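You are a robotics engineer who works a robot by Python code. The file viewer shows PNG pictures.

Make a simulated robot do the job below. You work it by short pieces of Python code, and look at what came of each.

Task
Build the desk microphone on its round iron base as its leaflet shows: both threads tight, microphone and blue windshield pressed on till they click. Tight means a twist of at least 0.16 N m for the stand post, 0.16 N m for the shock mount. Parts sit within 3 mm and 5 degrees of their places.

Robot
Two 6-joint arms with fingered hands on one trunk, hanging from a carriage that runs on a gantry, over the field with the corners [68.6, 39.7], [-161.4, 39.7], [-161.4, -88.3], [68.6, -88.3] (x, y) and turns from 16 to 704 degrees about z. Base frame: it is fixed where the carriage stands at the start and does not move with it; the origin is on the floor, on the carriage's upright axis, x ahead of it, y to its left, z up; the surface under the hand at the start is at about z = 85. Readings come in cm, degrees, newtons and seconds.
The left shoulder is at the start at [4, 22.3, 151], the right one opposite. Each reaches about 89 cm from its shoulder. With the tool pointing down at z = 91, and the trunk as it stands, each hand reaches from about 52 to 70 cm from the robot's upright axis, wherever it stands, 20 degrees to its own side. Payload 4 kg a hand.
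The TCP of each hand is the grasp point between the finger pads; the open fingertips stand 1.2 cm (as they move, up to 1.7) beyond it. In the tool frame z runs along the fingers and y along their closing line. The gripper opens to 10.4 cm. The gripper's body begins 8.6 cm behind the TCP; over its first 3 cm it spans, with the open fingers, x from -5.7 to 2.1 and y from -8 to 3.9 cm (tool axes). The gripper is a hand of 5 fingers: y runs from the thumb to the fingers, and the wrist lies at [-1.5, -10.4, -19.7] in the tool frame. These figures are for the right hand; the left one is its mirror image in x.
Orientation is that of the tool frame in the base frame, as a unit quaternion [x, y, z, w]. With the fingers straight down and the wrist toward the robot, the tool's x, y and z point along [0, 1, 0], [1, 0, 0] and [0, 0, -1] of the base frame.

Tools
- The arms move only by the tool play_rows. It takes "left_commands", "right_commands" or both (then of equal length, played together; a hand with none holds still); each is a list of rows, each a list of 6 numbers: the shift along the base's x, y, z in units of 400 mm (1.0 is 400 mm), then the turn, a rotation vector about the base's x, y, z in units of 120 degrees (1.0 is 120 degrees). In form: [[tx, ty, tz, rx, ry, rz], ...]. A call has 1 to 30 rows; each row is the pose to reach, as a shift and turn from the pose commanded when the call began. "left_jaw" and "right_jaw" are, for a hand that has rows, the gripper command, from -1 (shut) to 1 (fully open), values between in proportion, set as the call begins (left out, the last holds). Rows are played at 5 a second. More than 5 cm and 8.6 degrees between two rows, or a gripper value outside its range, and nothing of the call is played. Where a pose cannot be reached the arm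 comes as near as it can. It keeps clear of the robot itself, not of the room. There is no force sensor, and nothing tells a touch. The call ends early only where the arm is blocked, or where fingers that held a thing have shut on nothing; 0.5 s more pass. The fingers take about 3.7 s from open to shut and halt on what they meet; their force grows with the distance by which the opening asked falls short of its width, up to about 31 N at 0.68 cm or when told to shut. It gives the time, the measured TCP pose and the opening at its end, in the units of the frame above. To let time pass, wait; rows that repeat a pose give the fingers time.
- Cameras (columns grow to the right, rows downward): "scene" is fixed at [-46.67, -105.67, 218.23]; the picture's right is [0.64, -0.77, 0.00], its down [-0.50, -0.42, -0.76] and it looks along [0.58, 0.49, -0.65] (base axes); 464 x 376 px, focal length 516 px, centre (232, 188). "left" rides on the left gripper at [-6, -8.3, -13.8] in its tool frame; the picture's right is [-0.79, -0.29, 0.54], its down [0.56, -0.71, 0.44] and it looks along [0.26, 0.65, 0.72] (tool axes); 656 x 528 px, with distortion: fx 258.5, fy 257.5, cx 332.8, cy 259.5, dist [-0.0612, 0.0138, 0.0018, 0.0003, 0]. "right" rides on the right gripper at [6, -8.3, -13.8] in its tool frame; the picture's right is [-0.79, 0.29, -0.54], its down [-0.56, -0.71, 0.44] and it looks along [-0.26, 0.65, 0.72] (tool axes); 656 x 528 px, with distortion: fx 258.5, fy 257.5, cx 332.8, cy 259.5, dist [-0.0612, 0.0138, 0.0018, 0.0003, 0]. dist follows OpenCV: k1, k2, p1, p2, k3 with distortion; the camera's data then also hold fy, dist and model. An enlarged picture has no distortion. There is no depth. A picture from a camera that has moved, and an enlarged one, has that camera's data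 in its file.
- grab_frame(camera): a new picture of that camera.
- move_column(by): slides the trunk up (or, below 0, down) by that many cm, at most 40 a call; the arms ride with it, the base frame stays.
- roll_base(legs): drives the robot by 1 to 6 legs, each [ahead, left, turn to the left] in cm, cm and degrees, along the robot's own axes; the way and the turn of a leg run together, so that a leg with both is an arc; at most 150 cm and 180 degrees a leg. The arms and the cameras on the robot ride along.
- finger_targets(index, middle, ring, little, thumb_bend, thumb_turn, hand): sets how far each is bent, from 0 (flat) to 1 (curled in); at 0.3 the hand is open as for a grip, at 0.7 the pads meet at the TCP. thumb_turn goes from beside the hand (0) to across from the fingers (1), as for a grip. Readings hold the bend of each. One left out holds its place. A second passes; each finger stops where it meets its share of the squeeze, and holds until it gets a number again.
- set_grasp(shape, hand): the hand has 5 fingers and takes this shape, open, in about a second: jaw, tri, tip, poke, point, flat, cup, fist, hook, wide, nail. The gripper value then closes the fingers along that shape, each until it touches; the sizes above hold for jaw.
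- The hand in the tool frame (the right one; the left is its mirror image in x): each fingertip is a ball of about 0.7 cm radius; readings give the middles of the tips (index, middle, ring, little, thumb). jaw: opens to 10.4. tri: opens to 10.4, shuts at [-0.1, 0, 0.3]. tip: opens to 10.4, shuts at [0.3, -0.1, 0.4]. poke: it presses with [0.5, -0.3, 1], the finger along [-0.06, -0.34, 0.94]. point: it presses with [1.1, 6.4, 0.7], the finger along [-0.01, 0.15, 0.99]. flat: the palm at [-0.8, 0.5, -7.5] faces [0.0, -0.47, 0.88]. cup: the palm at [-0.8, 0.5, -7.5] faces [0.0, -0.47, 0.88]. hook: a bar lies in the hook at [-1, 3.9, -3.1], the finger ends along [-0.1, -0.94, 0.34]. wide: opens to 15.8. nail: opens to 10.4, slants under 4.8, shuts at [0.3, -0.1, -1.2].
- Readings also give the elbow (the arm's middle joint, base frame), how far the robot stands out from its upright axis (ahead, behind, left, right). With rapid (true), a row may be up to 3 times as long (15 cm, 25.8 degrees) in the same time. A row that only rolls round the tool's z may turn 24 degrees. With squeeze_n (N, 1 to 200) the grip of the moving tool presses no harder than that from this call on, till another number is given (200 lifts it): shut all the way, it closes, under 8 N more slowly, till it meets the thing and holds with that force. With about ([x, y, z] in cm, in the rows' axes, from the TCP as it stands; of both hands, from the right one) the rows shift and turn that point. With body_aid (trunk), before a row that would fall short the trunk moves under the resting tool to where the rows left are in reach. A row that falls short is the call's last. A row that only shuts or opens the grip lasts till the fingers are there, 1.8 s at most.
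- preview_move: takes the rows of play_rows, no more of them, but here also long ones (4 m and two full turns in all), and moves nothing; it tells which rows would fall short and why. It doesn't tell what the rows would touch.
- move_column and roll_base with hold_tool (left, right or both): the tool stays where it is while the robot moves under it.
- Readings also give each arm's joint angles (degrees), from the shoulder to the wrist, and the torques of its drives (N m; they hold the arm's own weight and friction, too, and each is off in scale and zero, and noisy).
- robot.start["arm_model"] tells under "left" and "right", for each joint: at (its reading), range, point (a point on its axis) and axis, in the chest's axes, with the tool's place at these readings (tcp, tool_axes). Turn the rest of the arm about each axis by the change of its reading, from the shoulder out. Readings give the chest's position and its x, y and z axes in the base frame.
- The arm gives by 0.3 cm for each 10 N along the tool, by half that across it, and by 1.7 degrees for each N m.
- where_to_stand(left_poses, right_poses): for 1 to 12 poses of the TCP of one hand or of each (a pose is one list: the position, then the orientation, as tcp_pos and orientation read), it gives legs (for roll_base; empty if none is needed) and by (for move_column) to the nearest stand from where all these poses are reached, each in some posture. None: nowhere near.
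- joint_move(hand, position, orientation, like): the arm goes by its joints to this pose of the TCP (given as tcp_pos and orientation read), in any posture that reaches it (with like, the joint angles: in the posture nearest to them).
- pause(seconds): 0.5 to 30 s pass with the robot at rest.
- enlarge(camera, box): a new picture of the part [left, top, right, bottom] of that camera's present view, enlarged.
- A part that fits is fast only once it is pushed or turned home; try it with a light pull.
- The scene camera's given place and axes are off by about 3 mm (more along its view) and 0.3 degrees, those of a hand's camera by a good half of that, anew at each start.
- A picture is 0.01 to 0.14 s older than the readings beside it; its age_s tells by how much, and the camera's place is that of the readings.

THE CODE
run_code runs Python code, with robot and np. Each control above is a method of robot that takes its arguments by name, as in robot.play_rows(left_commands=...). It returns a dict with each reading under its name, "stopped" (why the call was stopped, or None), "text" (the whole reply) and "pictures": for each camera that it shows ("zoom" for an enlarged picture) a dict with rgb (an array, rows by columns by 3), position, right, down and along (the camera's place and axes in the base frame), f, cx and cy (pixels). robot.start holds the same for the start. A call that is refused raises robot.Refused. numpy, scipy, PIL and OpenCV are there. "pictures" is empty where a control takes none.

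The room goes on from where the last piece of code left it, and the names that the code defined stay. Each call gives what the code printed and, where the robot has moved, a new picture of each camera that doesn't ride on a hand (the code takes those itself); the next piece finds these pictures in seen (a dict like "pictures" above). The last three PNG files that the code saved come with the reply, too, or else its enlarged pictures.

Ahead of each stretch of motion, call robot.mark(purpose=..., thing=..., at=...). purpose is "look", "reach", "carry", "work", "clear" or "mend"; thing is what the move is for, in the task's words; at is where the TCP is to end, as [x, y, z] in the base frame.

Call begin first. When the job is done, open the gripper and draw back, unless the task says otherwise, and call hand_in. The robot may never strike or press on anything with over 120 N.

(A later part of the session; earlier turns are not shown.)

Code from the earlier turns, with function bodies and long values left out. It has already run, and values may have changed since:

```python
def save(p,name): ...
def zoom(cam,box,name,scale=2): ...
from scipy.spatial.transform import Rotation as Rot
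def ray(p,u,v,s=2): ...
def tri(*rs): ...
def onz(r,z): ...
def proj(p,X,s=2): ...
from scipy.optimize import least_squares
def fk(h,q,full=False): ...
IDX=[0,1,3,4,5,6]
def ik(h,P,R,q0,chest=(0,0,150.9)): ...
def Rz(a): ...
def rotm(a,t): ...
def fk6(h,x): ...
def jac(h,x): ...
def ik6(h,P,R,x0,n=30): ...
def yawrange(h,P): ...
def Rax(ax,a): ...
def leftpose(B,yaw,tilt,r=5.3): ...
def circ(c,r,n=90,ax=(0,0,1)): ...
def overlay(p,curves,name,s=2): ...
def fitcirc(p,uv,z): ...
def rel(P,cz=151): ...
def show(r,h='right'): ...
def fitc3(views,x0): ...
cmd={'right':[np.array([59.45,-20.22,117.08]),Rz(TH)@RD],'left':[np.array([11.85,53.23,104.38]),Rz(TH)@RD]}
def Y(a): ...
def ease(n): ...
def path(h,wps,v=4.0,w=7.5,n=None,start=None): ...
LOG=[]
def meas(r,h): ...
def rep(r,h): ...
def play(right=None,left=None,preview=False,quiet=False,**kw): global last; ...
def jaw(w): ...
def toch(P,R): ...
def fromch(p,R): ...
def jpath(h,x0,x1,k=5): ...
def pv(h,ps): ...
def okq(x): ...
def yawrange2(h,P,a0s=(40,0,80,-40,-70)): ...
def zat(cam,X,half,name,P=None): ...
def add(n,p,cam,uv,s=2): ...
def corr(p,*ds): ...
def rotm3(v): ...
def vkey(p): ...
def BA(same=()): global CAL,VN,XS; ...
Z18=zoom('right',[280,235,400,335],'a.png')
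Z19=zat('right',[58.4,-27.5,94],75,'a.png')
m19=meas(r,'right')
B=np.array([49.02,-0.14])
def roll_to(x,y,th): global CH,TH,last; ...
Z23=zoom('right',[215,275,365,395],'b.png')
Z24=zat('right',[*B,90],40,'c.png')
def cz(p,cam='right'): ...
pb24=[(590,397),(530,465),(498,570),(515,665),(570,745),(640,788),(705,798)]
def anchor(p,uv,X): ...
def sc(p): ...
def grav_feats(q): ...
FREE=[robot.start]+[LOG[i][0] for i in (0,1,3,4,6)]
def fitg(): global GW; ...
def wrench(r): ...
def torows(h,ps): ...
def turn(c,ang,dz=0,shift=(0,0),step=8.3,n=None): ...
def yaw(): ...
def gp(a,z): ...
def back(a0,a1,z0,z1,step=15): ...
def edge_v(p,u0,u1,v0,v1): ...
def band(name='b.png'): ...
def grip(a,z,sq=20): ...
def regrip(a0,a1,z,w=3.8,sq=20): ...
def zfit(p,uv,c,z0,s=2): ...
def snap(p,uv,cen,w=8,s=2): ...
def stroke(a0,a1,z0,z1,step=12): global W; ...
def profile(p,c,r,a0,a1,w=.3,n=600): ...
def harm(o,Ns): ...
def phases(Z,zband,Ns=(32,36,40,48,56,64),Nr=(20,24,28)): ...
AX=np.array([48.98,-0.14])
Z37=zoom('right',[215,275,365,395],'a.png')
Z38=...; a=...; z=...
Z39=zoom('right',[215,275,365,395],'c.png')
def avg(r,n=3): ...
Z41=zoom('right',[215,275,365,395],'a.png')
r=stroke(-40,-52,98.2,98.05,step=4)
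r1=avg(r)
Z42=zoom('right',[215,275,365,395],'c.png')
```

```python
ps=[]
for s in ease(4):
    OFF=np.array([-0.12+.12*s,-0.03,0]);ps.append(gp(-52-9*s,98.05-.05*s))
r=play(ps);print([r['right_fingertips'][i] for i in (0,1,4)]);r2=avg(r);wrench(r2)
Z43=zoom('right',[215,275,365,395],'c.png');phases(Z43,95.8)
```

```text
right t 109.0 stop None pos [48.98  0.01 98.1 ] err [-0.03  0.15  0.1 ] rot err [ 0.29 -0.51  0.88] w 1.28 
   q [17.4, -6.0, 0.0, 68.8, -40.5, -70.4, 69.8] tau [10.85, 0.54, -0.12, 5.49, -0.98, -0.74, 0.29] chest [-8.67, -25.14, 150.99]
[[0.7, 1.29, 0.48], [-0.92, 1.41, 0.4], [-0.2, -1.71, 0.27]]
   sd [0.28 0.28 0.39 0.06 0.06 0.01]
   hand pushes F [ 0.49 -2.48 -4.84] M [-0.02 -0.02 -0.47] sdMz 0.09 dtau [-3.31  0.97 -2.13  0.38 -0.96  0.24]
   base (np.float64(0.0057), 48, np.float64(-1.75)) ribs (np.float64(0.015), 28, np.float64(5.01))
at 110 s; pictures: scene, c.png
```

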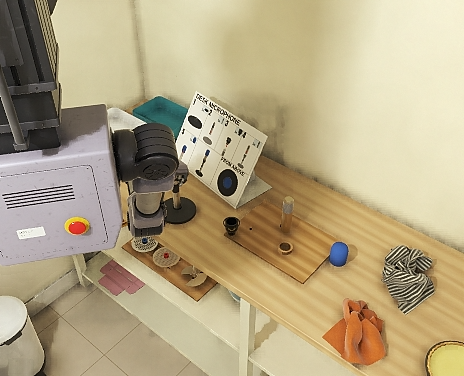

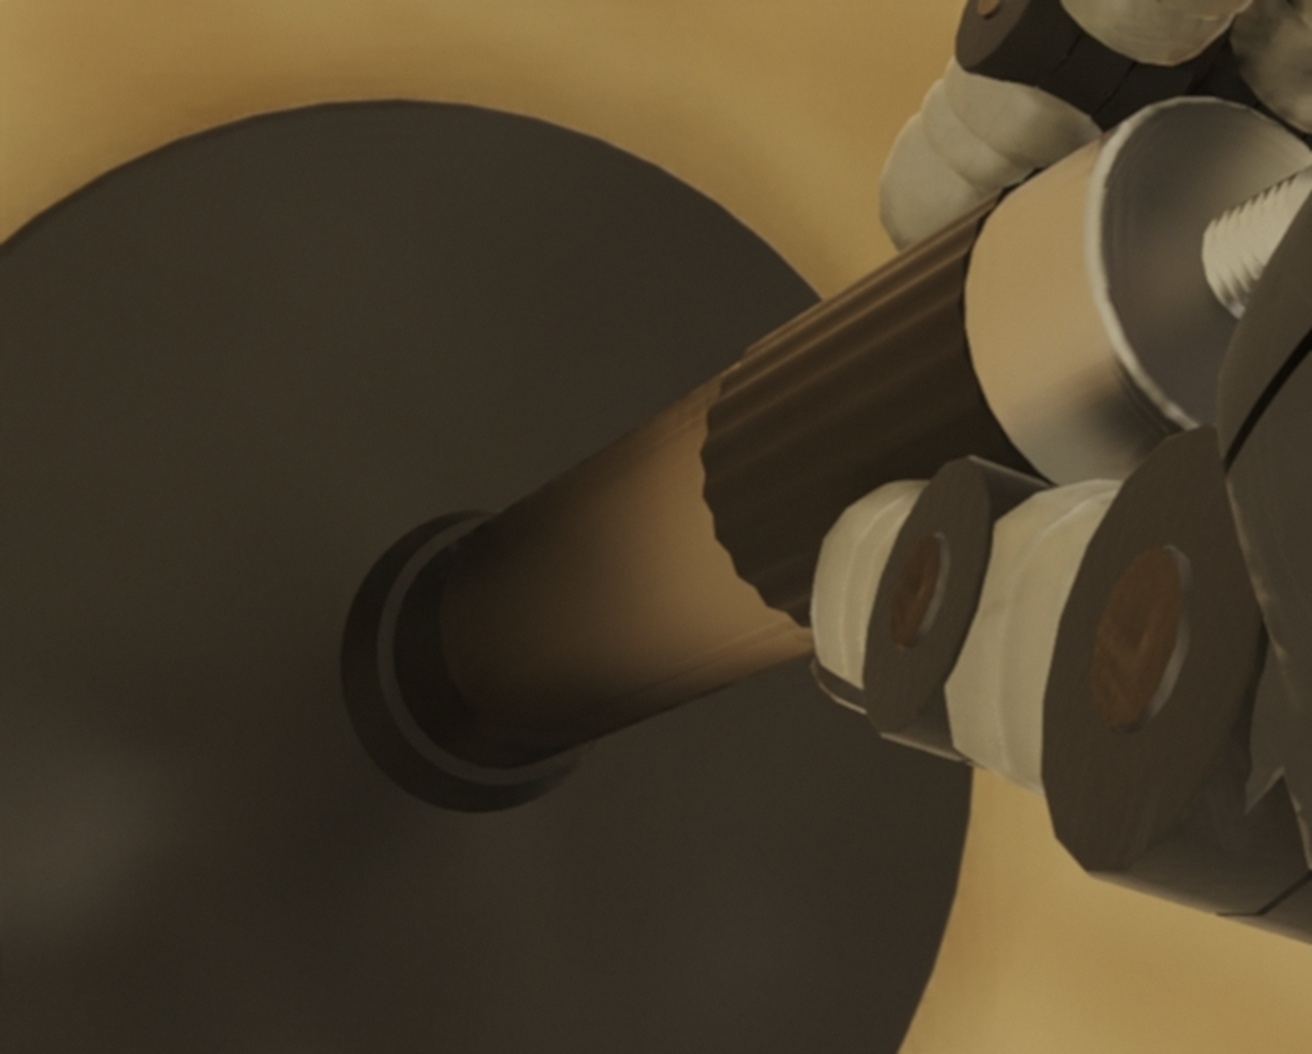

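```python
def tool_ray(Z,m,u,v):
    o,d=ray(cz(Z),u,v);return m[1].T@(o-m[0]),m[1].T@d
for Z,m,uv,x in [(Z19,m19,(663,870),.8),(Z19,m19,(935,820),.9),(Z18,meas(LOG[0][0],'right'),(625,145),1.7)]:
    o,d=tool_ray(Z,m,*uv);print(o+d*(x-o[0])/d[0])
robot.mark(purpose='clear',thing='stand post',at=[49.0,-0.1,105.0])
r=play([gp(-61,98.2)]*3,right_jaw=jaw(7.5))
MO=XS['mtop'][:2].copy();E=np.array([-0.08,-0.06])
OFF=np.array([-0.12,0,0])
def at(c,a,z): R=Y(a);return (np.r_[c,z]-R@OFF,R)
robot.mark(purpose='reach',thing='shock mount',at=[52.5,-23.4,90.2])
ps=path('right',[at(AX,-50,102.5),at(AX+[0.2,-1.5],-38,105.5),at([50.3,-9],-15,105),at(MO-E,30,96)],v=3.5,w=8)
print(len(ps),pv('right',ps))
r=play(ps);FREE.append(r);print(r['right_fingertips'])
Z44=zat('right',[*MO,91],70,'a.png');m44=meas(r,'right');Z45=zat('scene',[*B,95],35,'b.png');Z46=zat('right',[*B,97],60,'c.png')
```

```text
[ 0.8  -3.83 -1.98]
[ 0.9  -4.07 -4.94]
[ 1.7   4.27 -1.32]
right t 111.7 stop None pos [49.01 -0.23 98.05] err [ 0.   -0.09 -0.15] rot err [ 0.06 -0.25 -0.25] w 4.46 
   q [17.6, -5.9, 0.0, 68.5, -40.4, -71.2, 70.6] tau [14.0, -0.09, -0.4, 7.69, -1.23, 0.26, -0.02] chest [-8.67, -25.18, 150.98]
13 every row is in reach
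right t 115.0 stop None pos [ 52.42 -23.26  96.21] err [-0.07  0.09  0.21] rot err [ 0.1  -0.24 -0.13] w 7.17 
   q [-15.7, 46.8, 0.0, 93.2, 69.5, -44.9, -39.7] tau [5.42, 13.22, -0.4, 5.64, -0.47, 0.43, 0.02] chest [-8.68, -25.18, 150.98]
[[1.04, 4.35, 0.37], [-1.03, 4.51, 0.38], [-2.59, -0.69, -5.58], [-4.22, -1.03, -6.24], [0.0, -4.52, 0.23]]
at 115 s; pictures: scene, a.png, b.png, c.png
```

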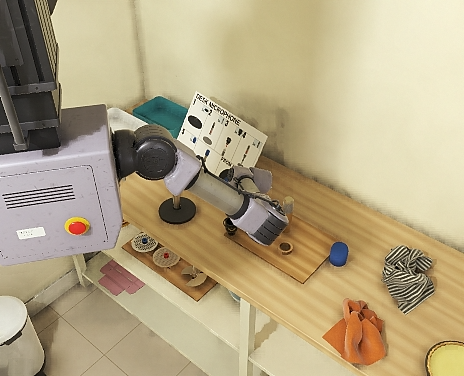

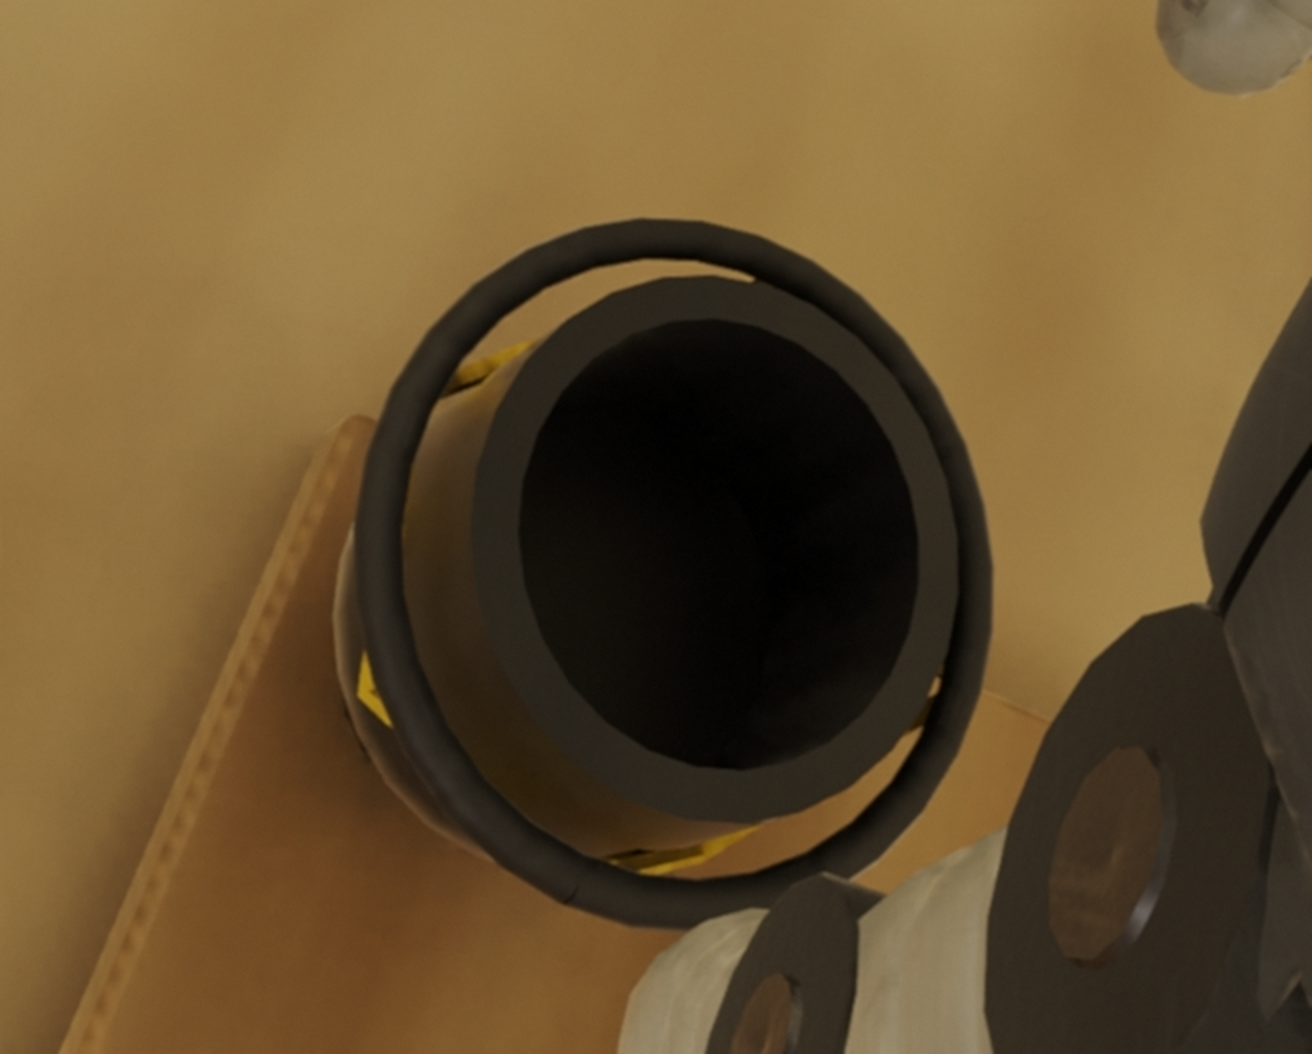

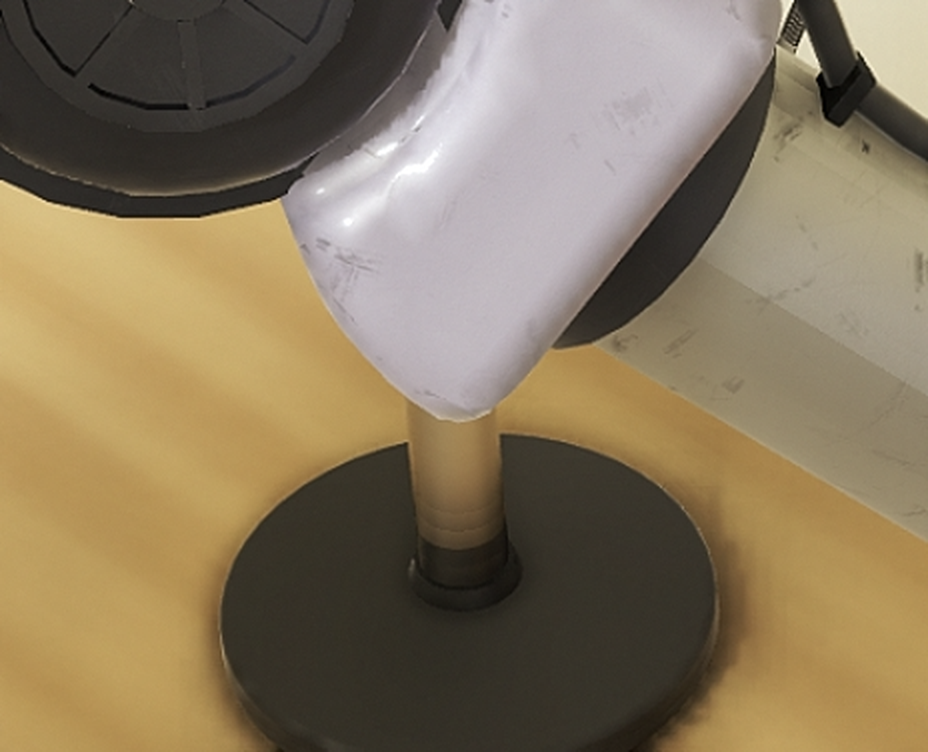

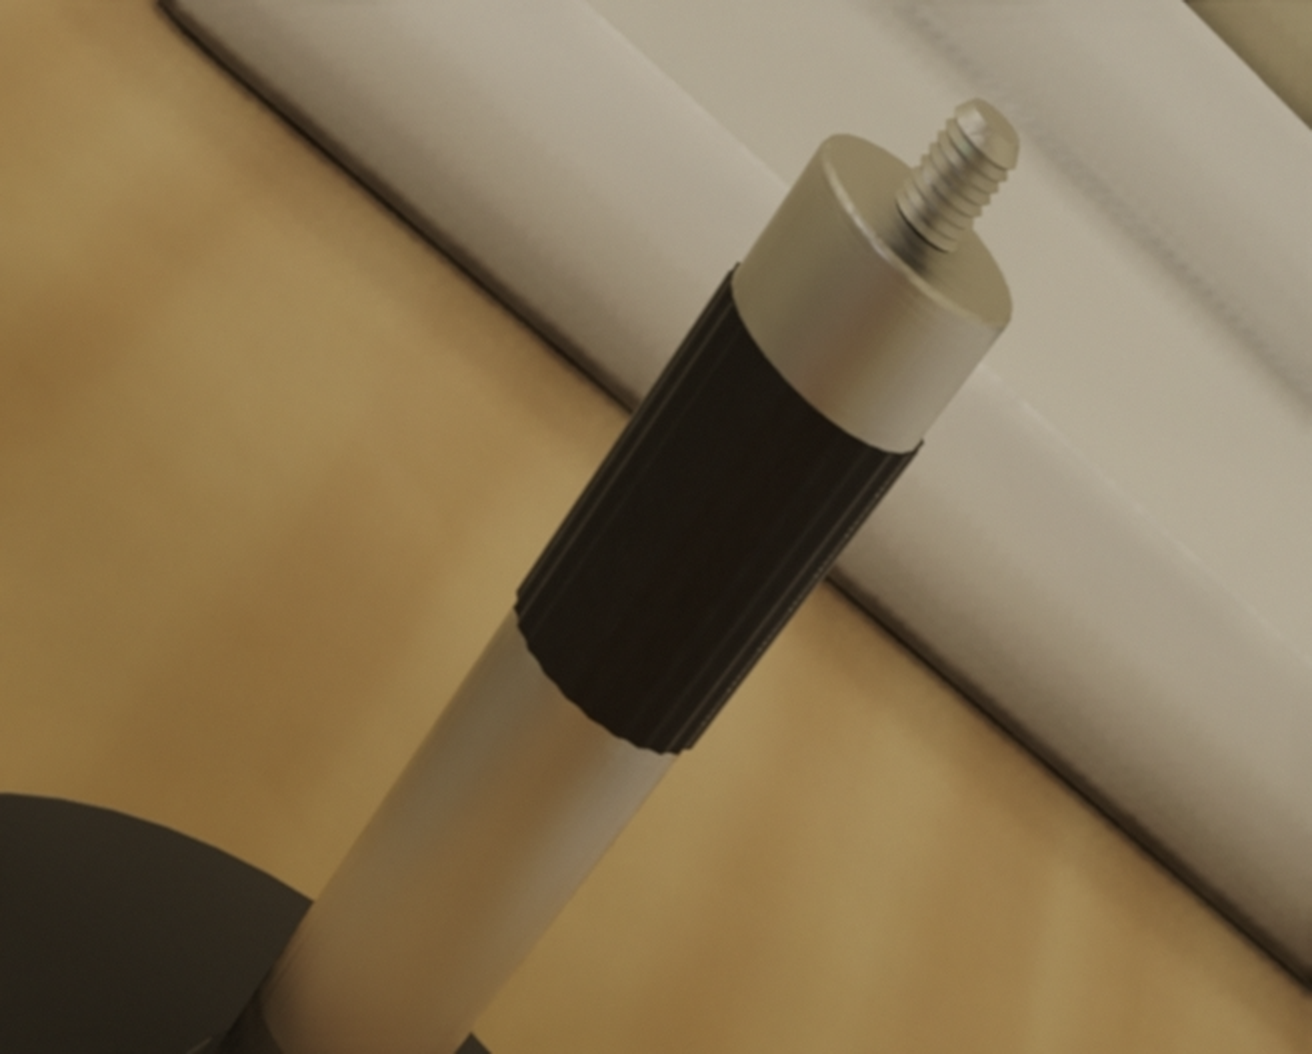

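```python
mi44=snap(Z44,[(519,525),(570,383),(705,319),(850,390),(919,565),(865,708),(735,769),(585,692)],(720,545),5)
mo44=snap(Z44,[(472,520),(545,338),(705,276),(885,752),(735,822)],(720,545),5)
c=fitcirc(cz(Z44),mi44,92.1)[0];print(c,fitcirc(cz(Z44),mo44,92.1),'tcp by cam',cz(Z44)['position'],Z44['position']-m44[1]@[5.95,-8.33,-13.82])
print('post stud',onz(ray(cz(Z46),994,125),102.25),proj(cz(Z46),[49.04,-.14,102.25]))
r=play(path('right',[at(MO+[0.05,-0.05],30,89.9)],v=2),right_jaw=jaw(6.8))
Z47=zoom('right',[235,225,385,345],'a.png');m47=meas(r,'right')
```

```text
[ 52.63 -23.38   1.85] (array([ 52.63, -23.38,   2.25]), np.float64(0.0017544329360617006)) tcp by cam [ 45.42 -30.6  110.02] [ 52.54 -23.39  96.2 ]
post stud [ 49.09   0.05 102.25] [[988.54 128.1 ]]
right t 116.4 stop None pos [ 52.33 -23.33  89.85] err [-0.13  0.13 -0.05] rot err [ 0.11 -0.12 -0.13] w 6.77 
   q [-8.5, 38.1, 0.0, 79.3, 69.7, -45.9, -52.9] tau [5.46, 12.85, 0.11, 5.9, -0.39, 0.45, 0.07] chest [-8.67, -25.19, 150.98]
at 116 s; pictures: scene, a.png
```

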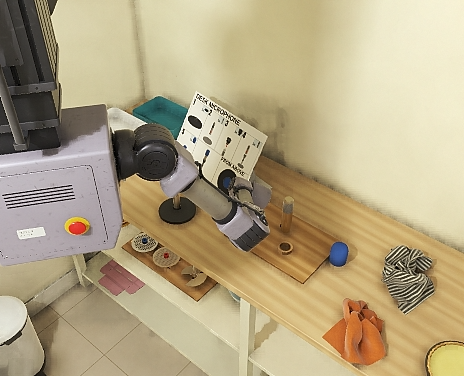

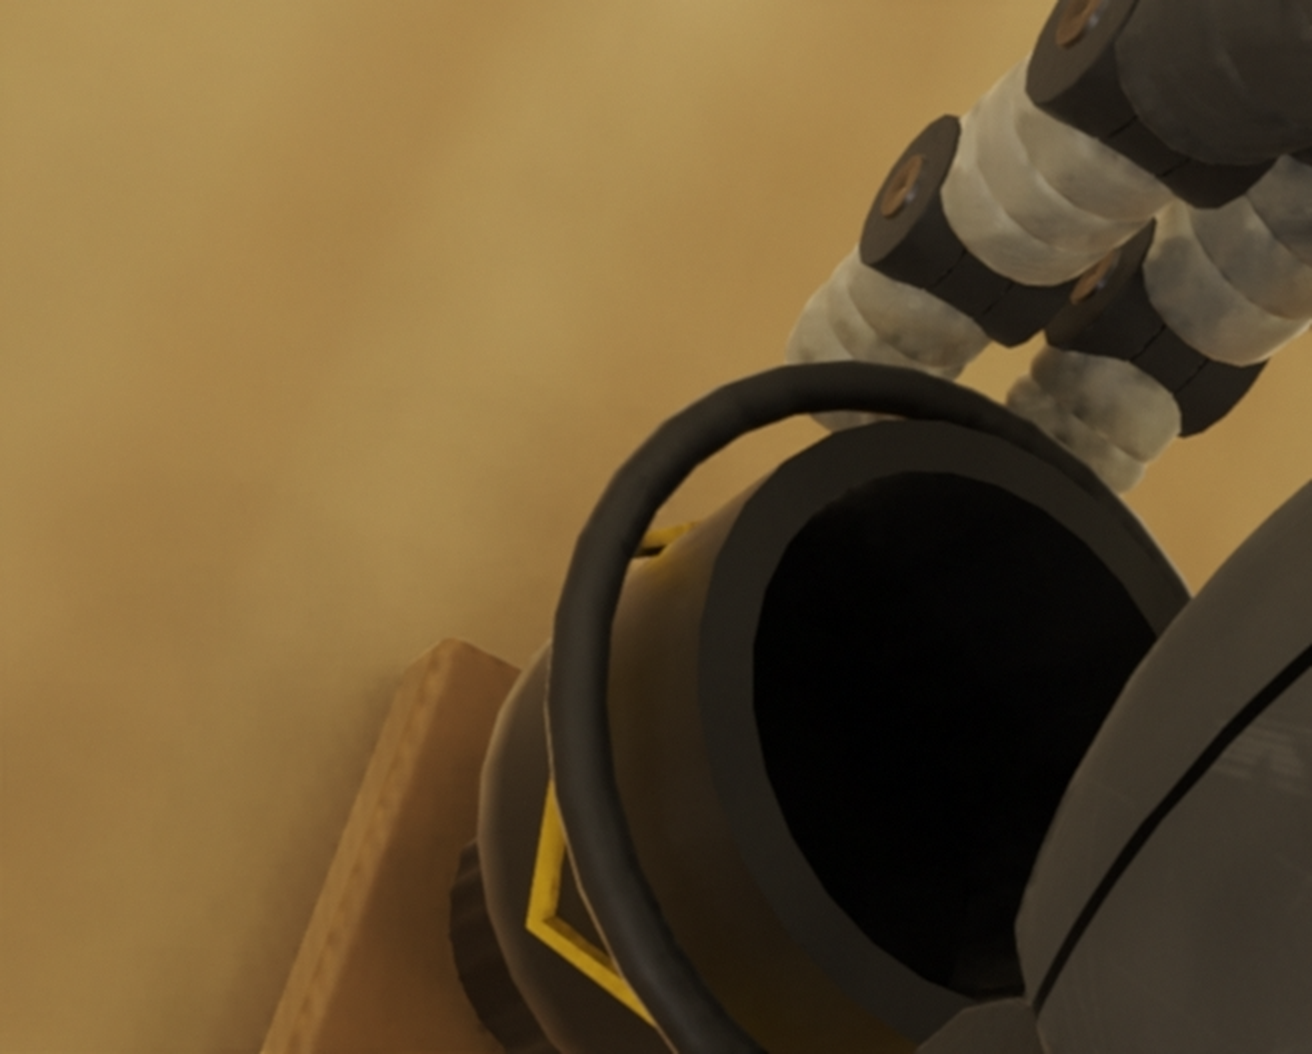

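```python
CT=np.array([5.95,-8.33,-13.82]);CA=Rot.from_matrix(np.array([[-0.7889,-0.5586,-0.256],[0.2897,-0.7053,0.647],[-0.5421,0.4363,0.7183]])).as_matrix()
def tc(Z):
    q=dict(Z);F=np.diag([1,-1,-1.]);q.update(position=F@CT,right=F@CA[:,0],down=F@CA[:,1],along=F@CA[:,2]);return corr(q,CAL['right'])  # tool frame flipped: x, -y, -z
mi47=snap(Z47,[(1150,630),(1070,530),(925,471),(830,502),(770,590),(753,690),(790,835),(870,938),(945,990)],(980,730),5)
mo47=snap(Z47,[(920,420),(790,459),(718,555),(698,690),(745,862),(835,985)],(980,730),5)
print(fitcirc(tc(Z47),mi47,2.2),fitcirc(tc(Z47),mo47,2.2))
for z in (2.0,2.1,2.3): print(z,fitcirc(tc(Z47),mi47,z))
print('post ref',fitcirc(tc(Z24),pb24,-10.2),fitcirc(tc(Z23),[(1185,86),(1118,112),(1080,210),(1100,320),(1160,400),(1270,118)],2.75))
Z48=zoom('right',[260,250,420,378],'a.png')
```

```text
(array([-0.09, -0.06,  1.86]), np.float64(0.006920238660132583)) (array([-0.08, -0.06,  2.26]), np.float64(0.002237202195005228))
2.0 (array([-0.2 , -0.2 ,  1.89]), np.float64(0.007038914129346541))
2.1 (array([-0.15, -0.13,  1.87]), np.float64(0.006979576387207587))
2.3 (array([-0.04,  0.01,  1.84]), np.float64(0.0068609009064142246))
post ref (array([-0.23,  0.14,  1.25]), np.float64(0.009990829527609435)) (array([-0.25, -0.16,  1.24]), np.float64(0.018603883580415204))
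at 116 s; pictures: a.png
```

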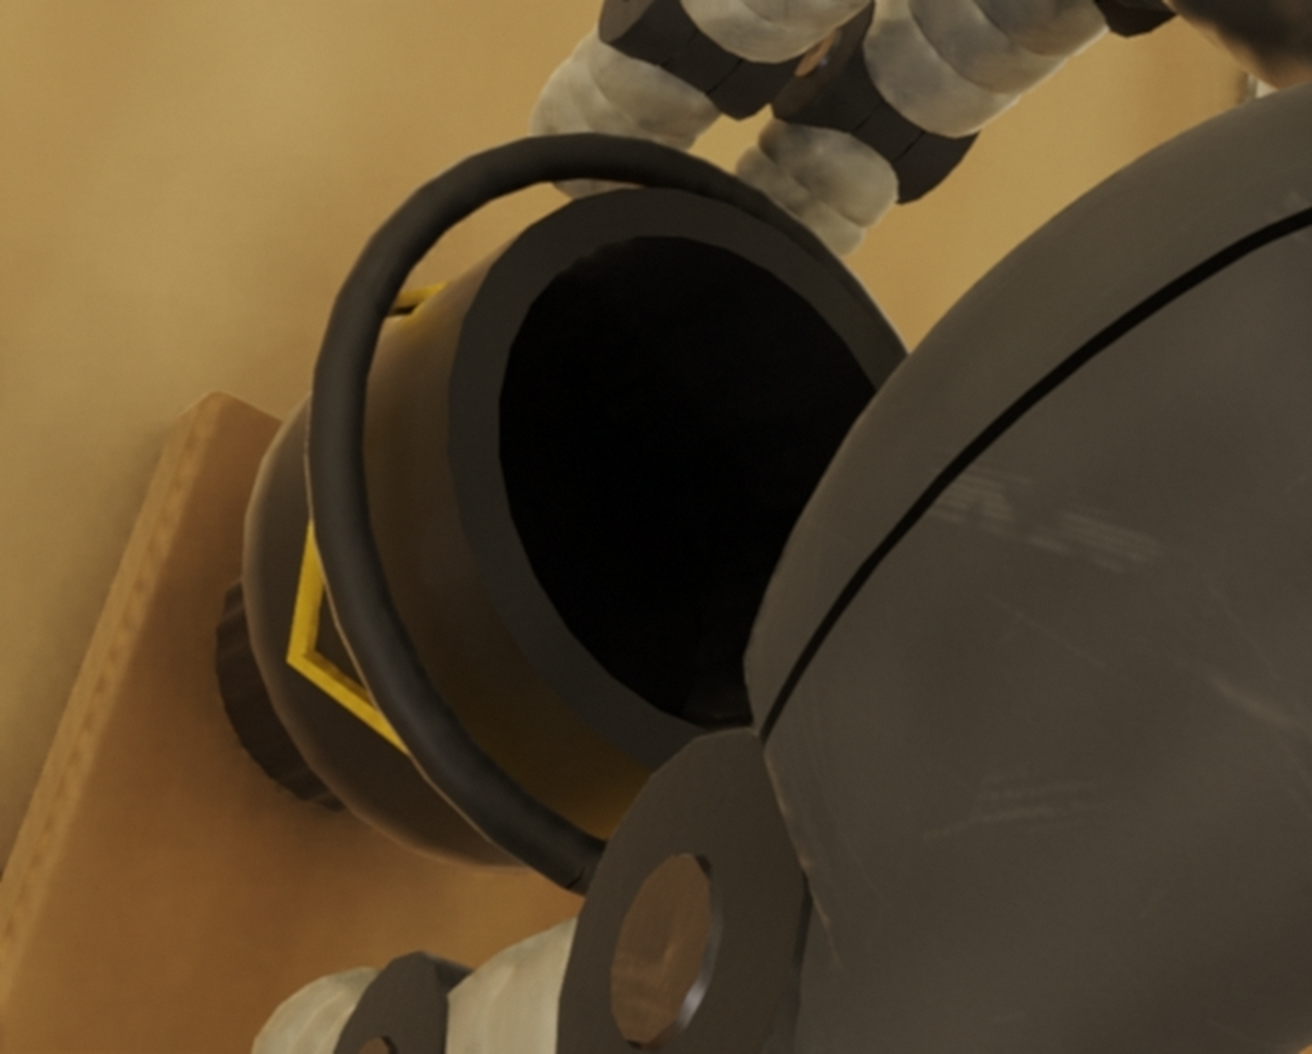

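```python
P,R=cmd['right']
r=play([(P+R@[0.08,0,0],R)]*6,right_jaw=-1,squeeze_n=16);wrench(r);print(r['right_fingertips'])
Z49=zoom('right',[260,250,420,378],'a.png')
```

```text
right t 119.0 stop None pos [ 52.42 -23.36  89.81] err [ 0.04  0.09 -0.09] rot err [ 0.22 -0.13 -0.13] w 4.17 
   q [-8.5, 37.9, 0.0, 79.2, 69.6, -45.9, -52.8] tau [6.4, 13.31, -0.41, 5.66, -0.27, 0.43, 0.05] chest [-8.68, -25.19, 150.98]
   hand pushes F [ 0.09 -0.24  1.03] M [0.05 0.07 0.05] sdMz 0.09 dtau [ 0.56  0.55 -0.06  0.08 -0.01  0.  ]
[[0.79, 2.77, 0.36], [-0.99, 2.62, 0.42], [-2.7, -0.59, -6.45], [-4.38, -0.75, -7.0], [-0.01, -2.79, 0.12]]
at 119 s; pictures: scene, a.png
```

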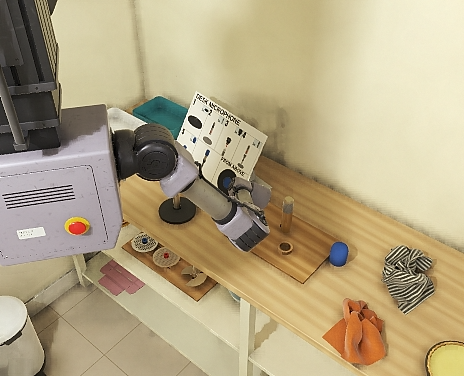

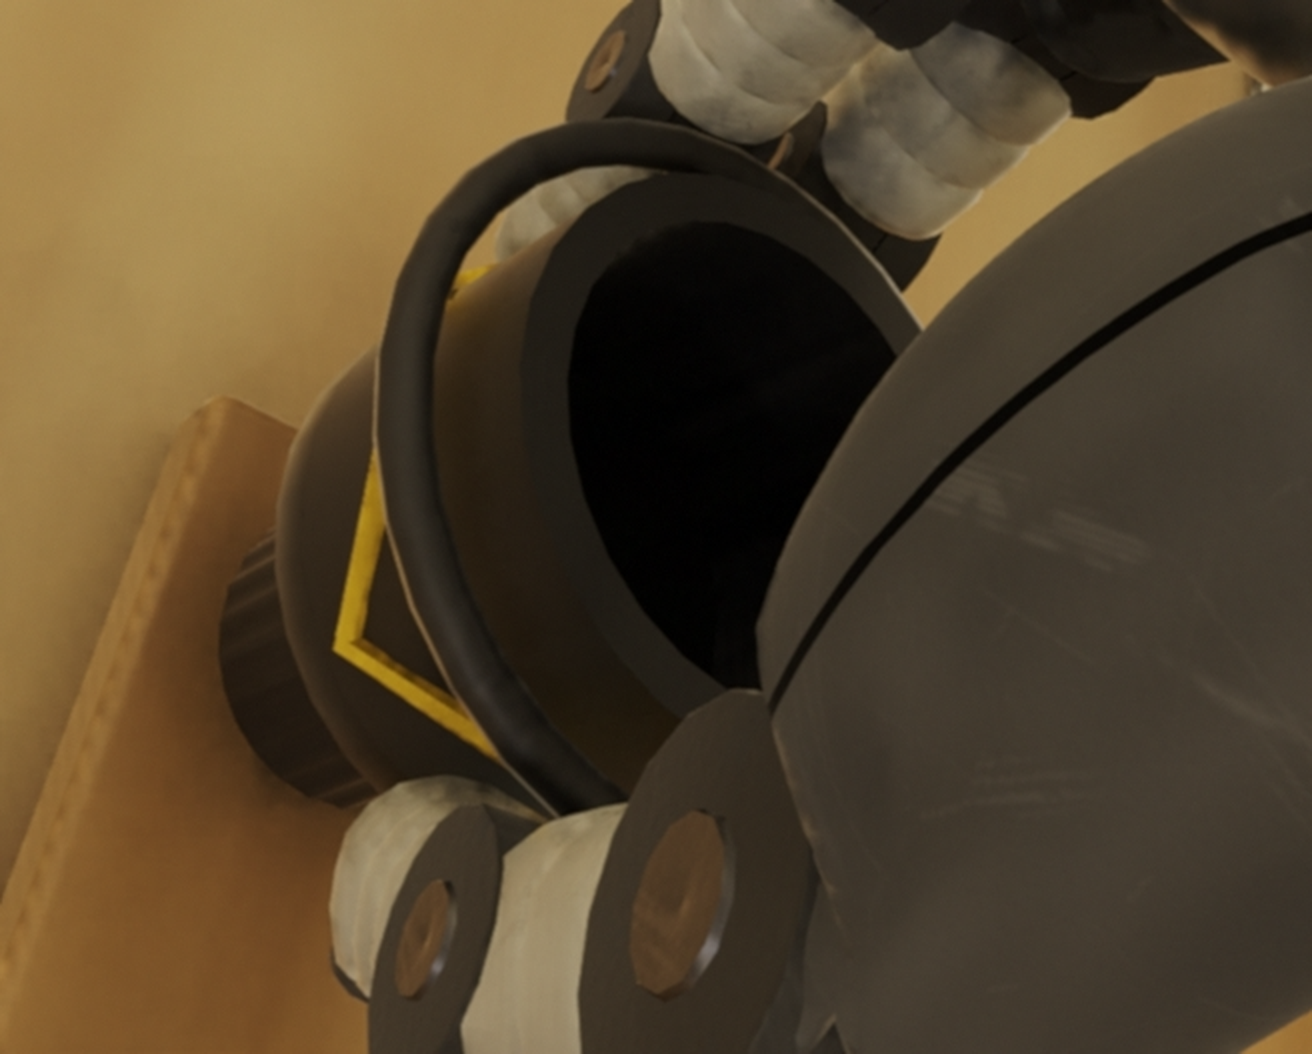

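```python
def circ_res(p,uv,c,ax,r,s=2):
    e=[]
    for u,v in uv:
        o,d=ray(p,u,v,s);X=o+d*((c-o)@ax)/(d@ax);e.append(np.linalg.norm(X-c)-r)
    return e
def sil_res(p,uv,c,ax,r,s=2):
    e=[]
    for u,v in uv:
        o,d=ray(p,u,v,s);n=np.cross(d,ax);e.append(abs((c-o)@n)/np.linalg.norm(n)-r)
    return e
def fitpose(items,x0,pts=()):
    def f(x):
        ax=np.r_[x[3:5],1];ax/=np.linalg.norm(ax);e=[]
        for p,uv,h,r in items: e+=circ_res(p,uv,x[:3]+h*ax,ax,r) if h is not None else sil_res(p,uv,x[:3],ax,r)
        return e
    s=least_squares(f,np.r_[x0,0,0]);ax=np.r_[s.x[3:5],1];ax/=np.linalg.norm(ax)
    print('  fit',s.x[:3],'tilt',np.degrees(s.x[3:5]),'maxres %.3f'%np.abs(s.fun).max(),'sd',np.sqrt(np.diag(np.linalg.inv(s.jac.T@s.jac)))*.01*[1,1,1,57,57]);return s.x[:3],ax
nb48=snap(Z48,[(225,598),(216,660),(232,722),(265,772),(305,801)],(350,670),5)
print(zfit(tc(Z48),nb48,np.array([-.085,-.06]),-3.6))
NR=zfit(tc(Z48),nb48,np.array([-.085,-.06]),-3.6)[0];NH=NR[0]-2.2;NR=NR[1]
mi49=[(890,350),(815,268),(700,221),(625,250),(582,320),(568,420),(598,545),(660,640),(715,680)]
mo49=[(690,172),(600,198),(540,280),(522,410),(560,570),(640,680)]
nb49=[(240,565),(219,635),(232,705),(268,765),(320,801)]
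def fitmount(Z,q):
    return fitpose([(q,snap(Z,mi49,(760,460),7),0,1.86),(q,snap(Z,mo49[:4],(760,460),7),0,2.26),(q,snap(Z,nb49,(360,660),7),NH,NR)],onz(ray(q,760,460),q['position'][2]-11.5))
c,ax=fitmount(Z49,tc(Z49));print(c+NH*ax)
overlay(tc(Z49),[circ(c,1.86,ax=ax),circ(c,2.26,ax=ax),circ(c+NH*ax,NR,ax=ax),circ(c-.62*ax,2.78,ax=ax)],'a.png')
```

```text
(array([-3.61,  1.35]), np.float64(0.007))
  fit [-0.37 -0.29  2.41] tilt [-3.45 -3.15] maxres 0.035 sd [0.01 0.01 0.02 0.08 0.08]
[-0.02  0.03 -3.38]
at 119 s; pictures: a.png
```

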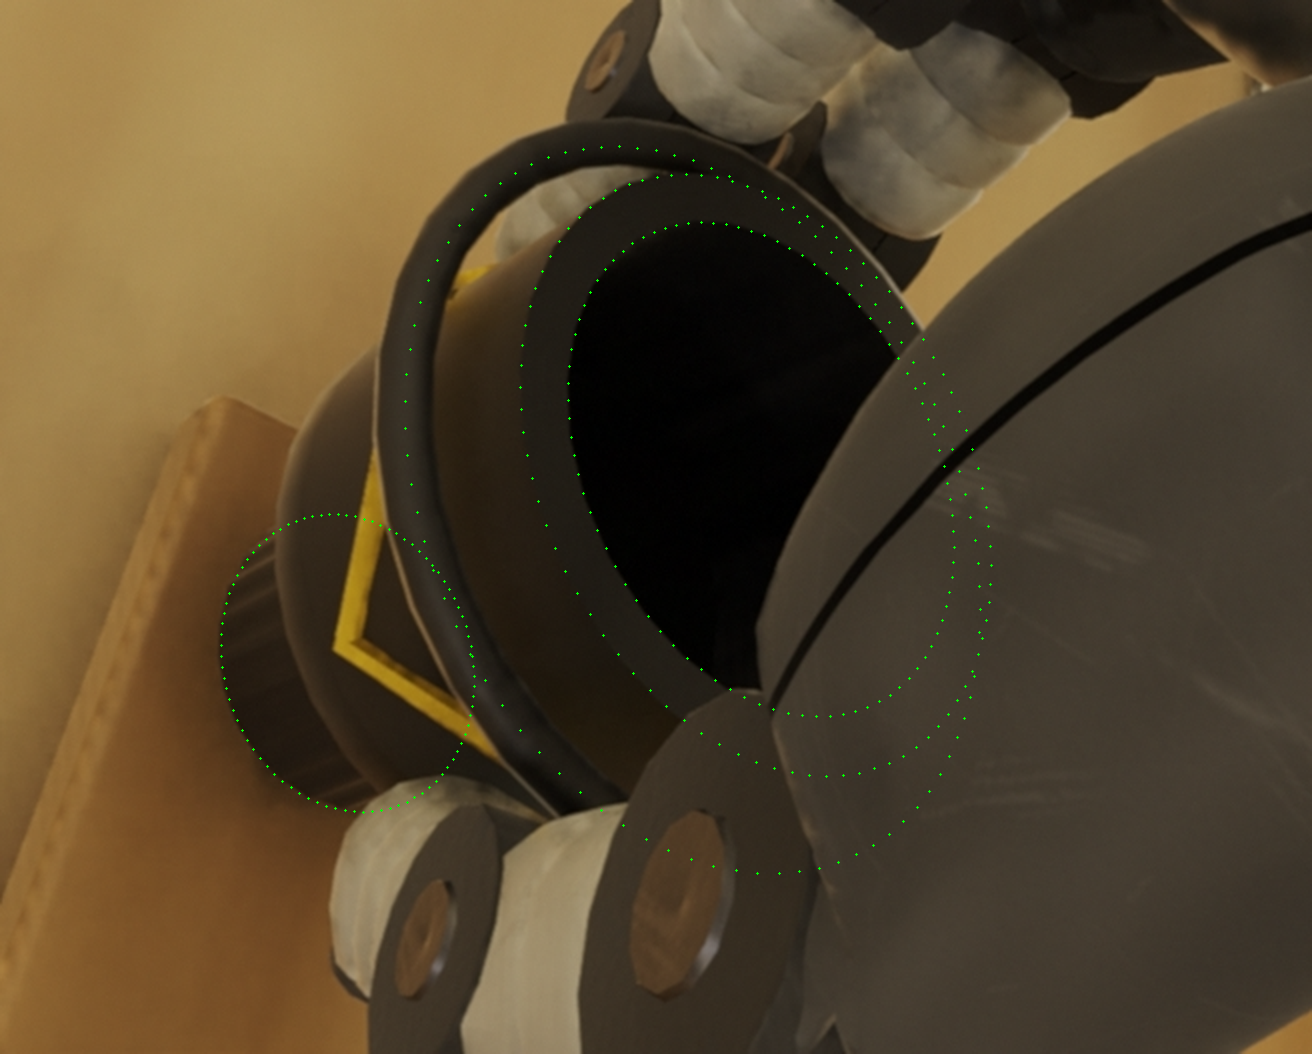

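```python
FL=np.diag([1,-1,-1.])
def hold(pt,ax,X,a):
    # pt, ax in the flipped tool frame; put pt at X with ax upright, hand yaw a
    R=Y(a);v=R@FL@ax;k=np.cross(v,[0,0,1.]);R=Rot.from_rotvec(k/max(np.linalg.norm(k),1e-9)*np.arccos(np.clip(v[2],-1,1))).as_matrix()@R
    return (np.array(X,float)-R@FL@pt,R)
mb,max_=c+NH*ax,ax
AX=np.array([49.08,-0.1])
P,R=cmd['right'];tgt=hold(mb,max_,[*AX,103.6],95)
ps=path('right',[(P+[0,0,2],R),(P+[0,0,4],Rz(2)@R),at([51.8,-18.5],50,102),(np.array([50,-7,107.6]),Rz(-18)@tgt[1]),tgt],v=3.3,w=7)
print(len(ps),pv('right',ps),pv('right',[hold(mb,max_,[*AX,101.5],a) for a in range(60,111,10)]+[hold(mb,max_,[*AX,101.5],a) for a in range(80,-131,-10)]))
robot.mark(purpose='carry',thing='shock mount',at=[49.0,-0.1,105.0])
r=play(ps);wrench(r);m50=meas(r,'right')
Z50=zoom('right',[260,250,420,378],'a.png');Z51=zat('scene',[*B,102],25,'b.png');Z52=zoom('right',[200,290,350,410],'c.png')
```

```text
13 every row is in reach every row is in reach
right t 122.1 stop None pos [ 49.01  -0.37 107.05] err [-0.09  0.    0.08] rot err [ 0.03  0.3  -0.45] w 4.14 
   q [34.5, 18.6, 0.0, 68.1, 57.6, -105.2, -92.0] tau [17.12, 5.26, -0.21, 7.47, 0.04, 0.07, 0.09] chest [-8.67, -25.19, 150.98]
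   hand pushes F [-0.35 -0.28 -0.19] M [-0.11 -0.09 -0.1 ] sdMz 0.10 dtau [-0.3  -0.44  0.06 -0.2  -0.07  0.12]
at 122 s; pictures: scene, a.png, b.png, c.png
```

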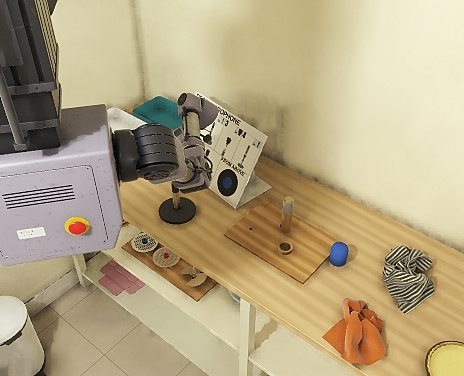

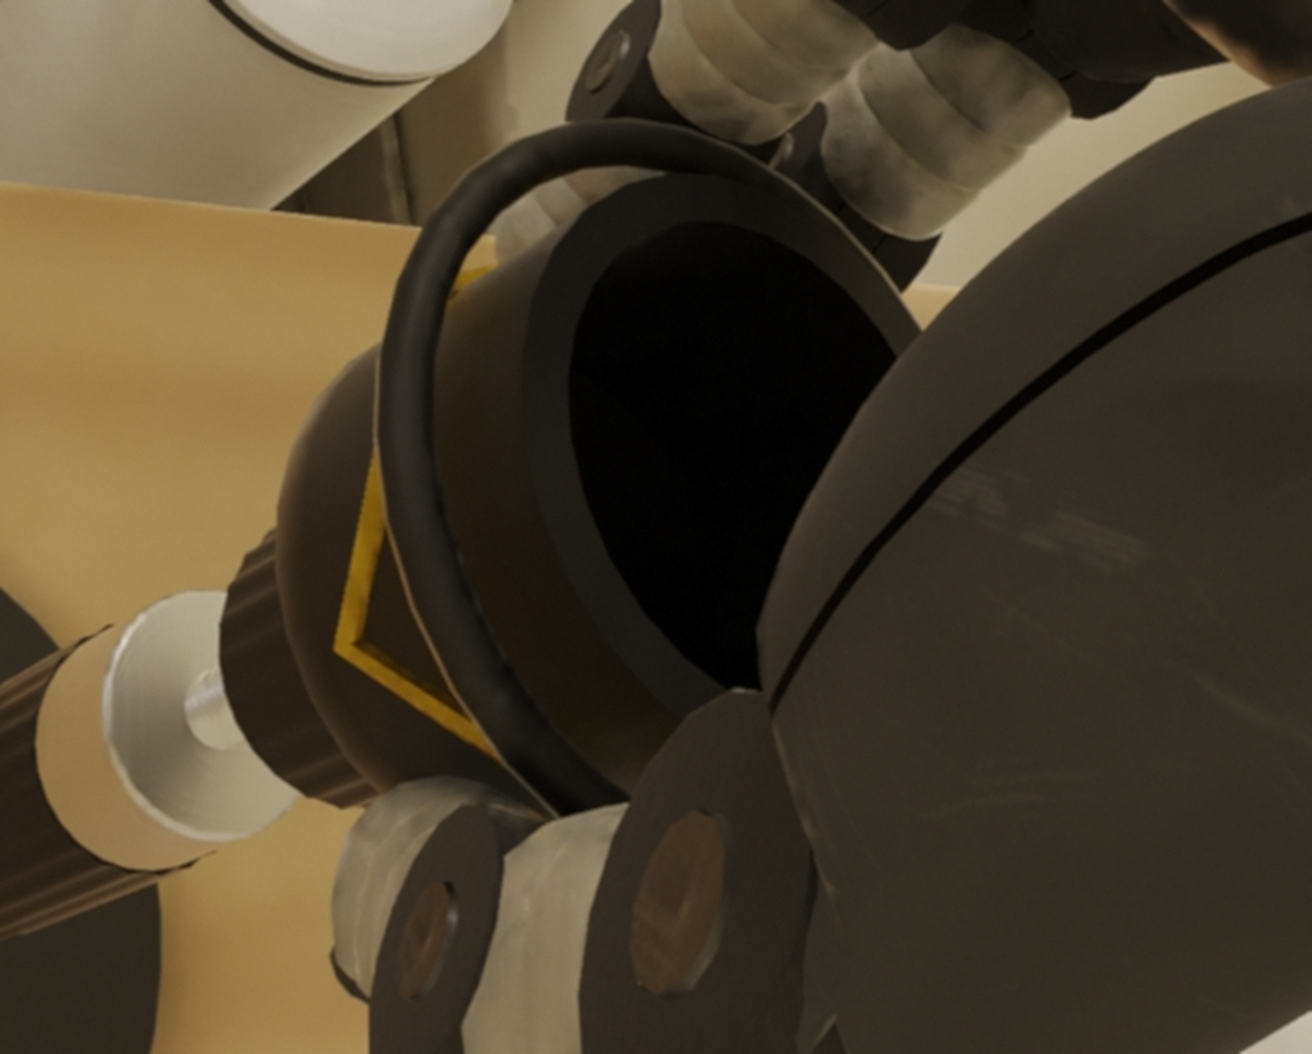

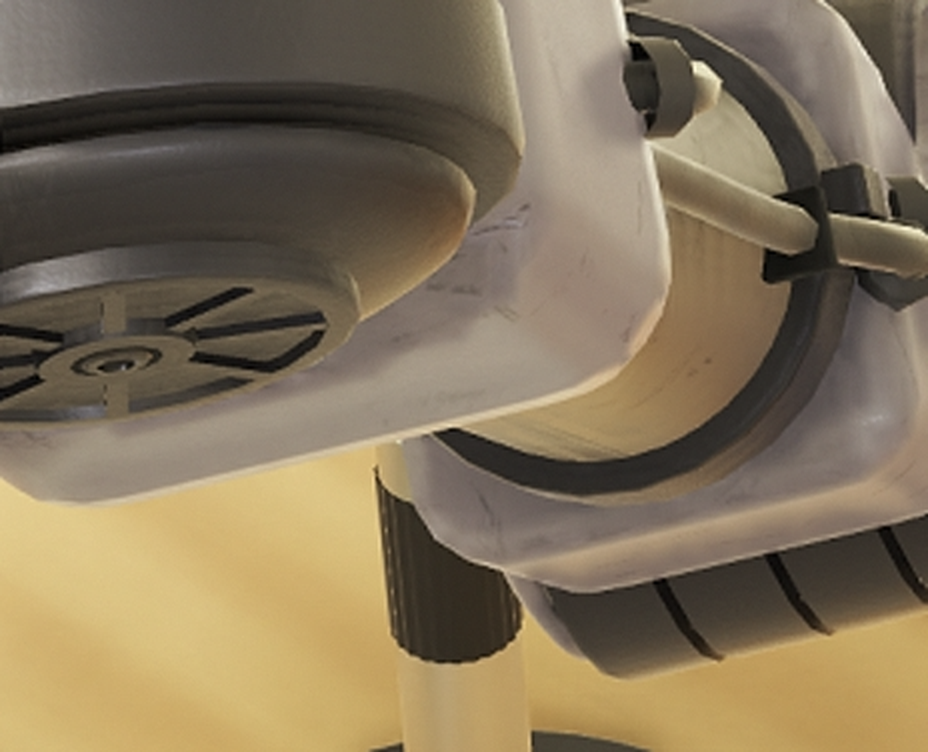

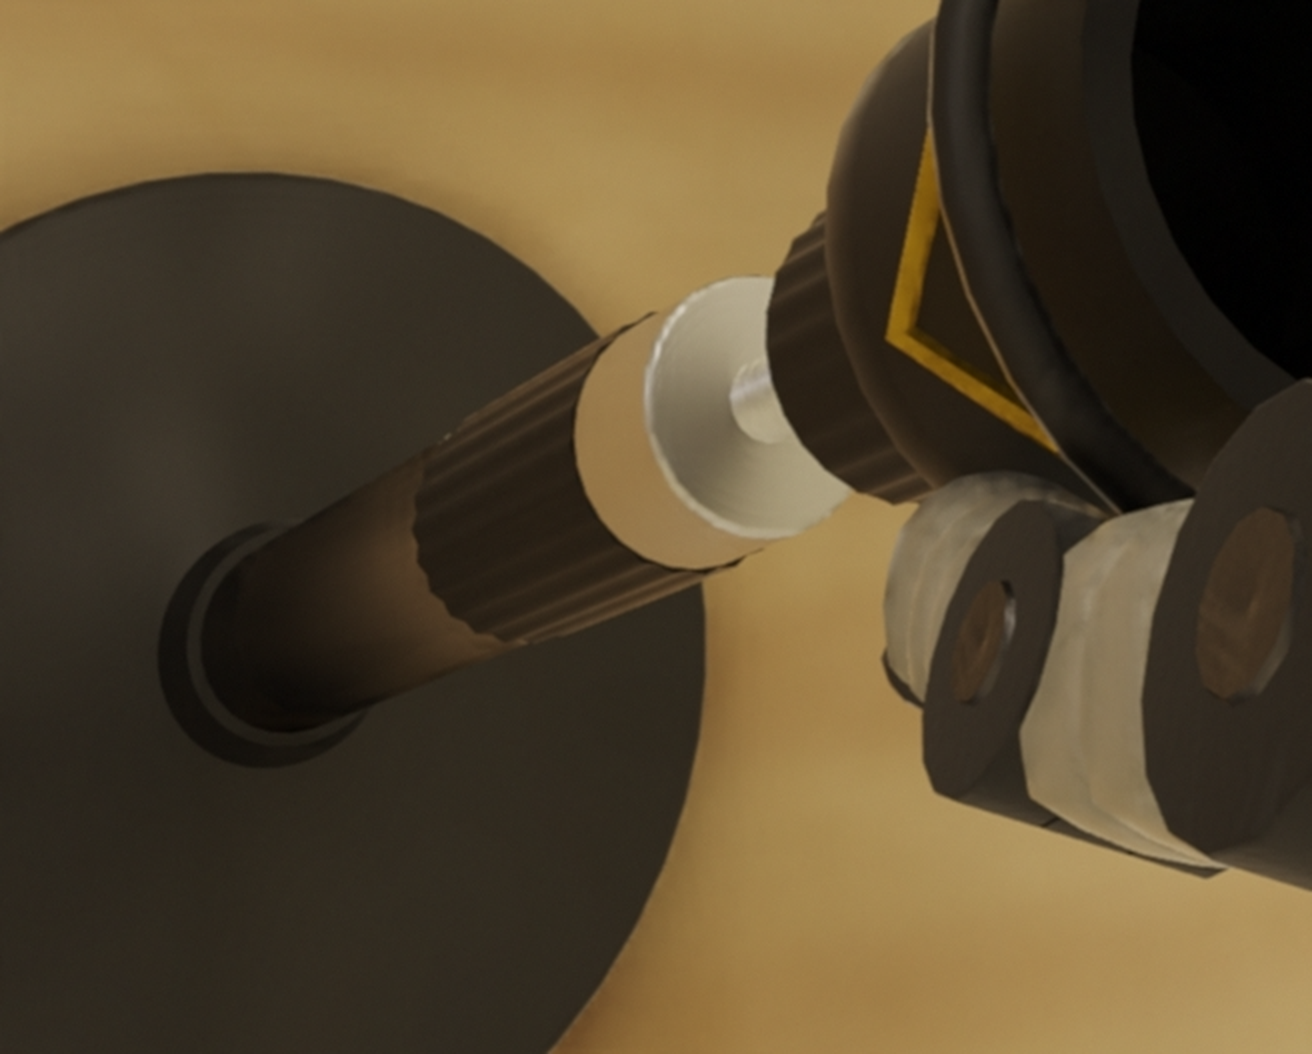

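```python
q=cz(Z50);c,ax=fitmount(Z50,q);print('mount bottom',c+NH*ax)
pt52=snap(Z52,[(760,276),(700,290),(660,332),(643,395),(662,468),(712,520),(770,539),(830,513)],(765,405),3)
print(fitcirc(cz(Z52),pt52,101.1))
pb52=snap(Z52,[(240,562),(210,600),(201,645),(215,692),(250,723),(295,733)],(290,640),4)
print(fitcirc(cz(Z52),pb52,88.15))
fitpose([(cz(Z52),pt52,0,1.245),(cz(Z52),pb52,-12.95,1.25)],[49,0,101])
```

```text
fit [ 49.13  -0.29 109.6 ] tilt [0.51 0.05] maxres 0.010 sd [0.01 0.01 0.02 0.09 0.07]
mount bottom [ 49.08  -0.3  103.79]
(array([48.96, -0.21,  1.24]), np.float64(0.009692390101454507))
(array([48.93, -0.24,  1.25]), np.float64(0.0019040776154035655))
  fit [ 48.93  -0.14 100.97] tilt [0.07 0.27] maxres 0.010 sd [0.01 0.03 0.07 0.04 0.07]
at 122 s; pictures: none, as the robot has not moved
```

```python
P,R=cmd['right'];R2_=rotm3([0,-0.35,0])@R
tp=P+R@FL@mb+[-0.15,0.11,-1.3]-R2_@FL@mb
r=play(path('right',[(tp,R2_)],v=.6));wrench(r)
def track(Z,q,Zo,qo,uv,c,ax=(0,0,1),w=10,d=(0,0,0)):
    X=[]
    for u,v in uv:
        o,dd=ray(qo,u,v);X.append(o+dd*((c-o)@ax)/(dd@ax)+d)
    return snap(Z,proj(q,np.array(X)),proj(q,c+np.array(d))[0],w)
Z53=zoom('right',[260,250,420,378],'a.png');Z54=zoom('right',[200,290,350,410],'c.png')
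c,ax=fitmount(Z53,cz(Z53));print('mount bottom',c+NH*ax)
```

```text
right t 123.2 stop None pos [ 48.77  -0.2  105.58] err [-0.16  0.06 -0.09] rot err [-0.05  0.07 -0.11] w 4.19 
   q [34.4, 17.7, 0.0, 66.0, 55.9, -103.6, -94.1] tau [16.65, 6.07, -0.43, 7.76, 0.14, 0.04, 0.09] chest [-8.68, -25.19, 150.98]
   hand pushes F [-0.46 -1.07  0.41] M [ 0.06 -0.04 -0.17] sdMz 0.09 dtau [-0.79  0.54  0.32 -0.06 -0.08  0.12]
  fit [ 48.88  -0.24 108.12] tilt [0.14 0.13] maxres 0.014 sd [0.01 0.01 0.02 0.09 0.07]
mount bottom [ 48.87  -0.26 102.31]
at 123 s; pictures: scene, a.png, c.png
```

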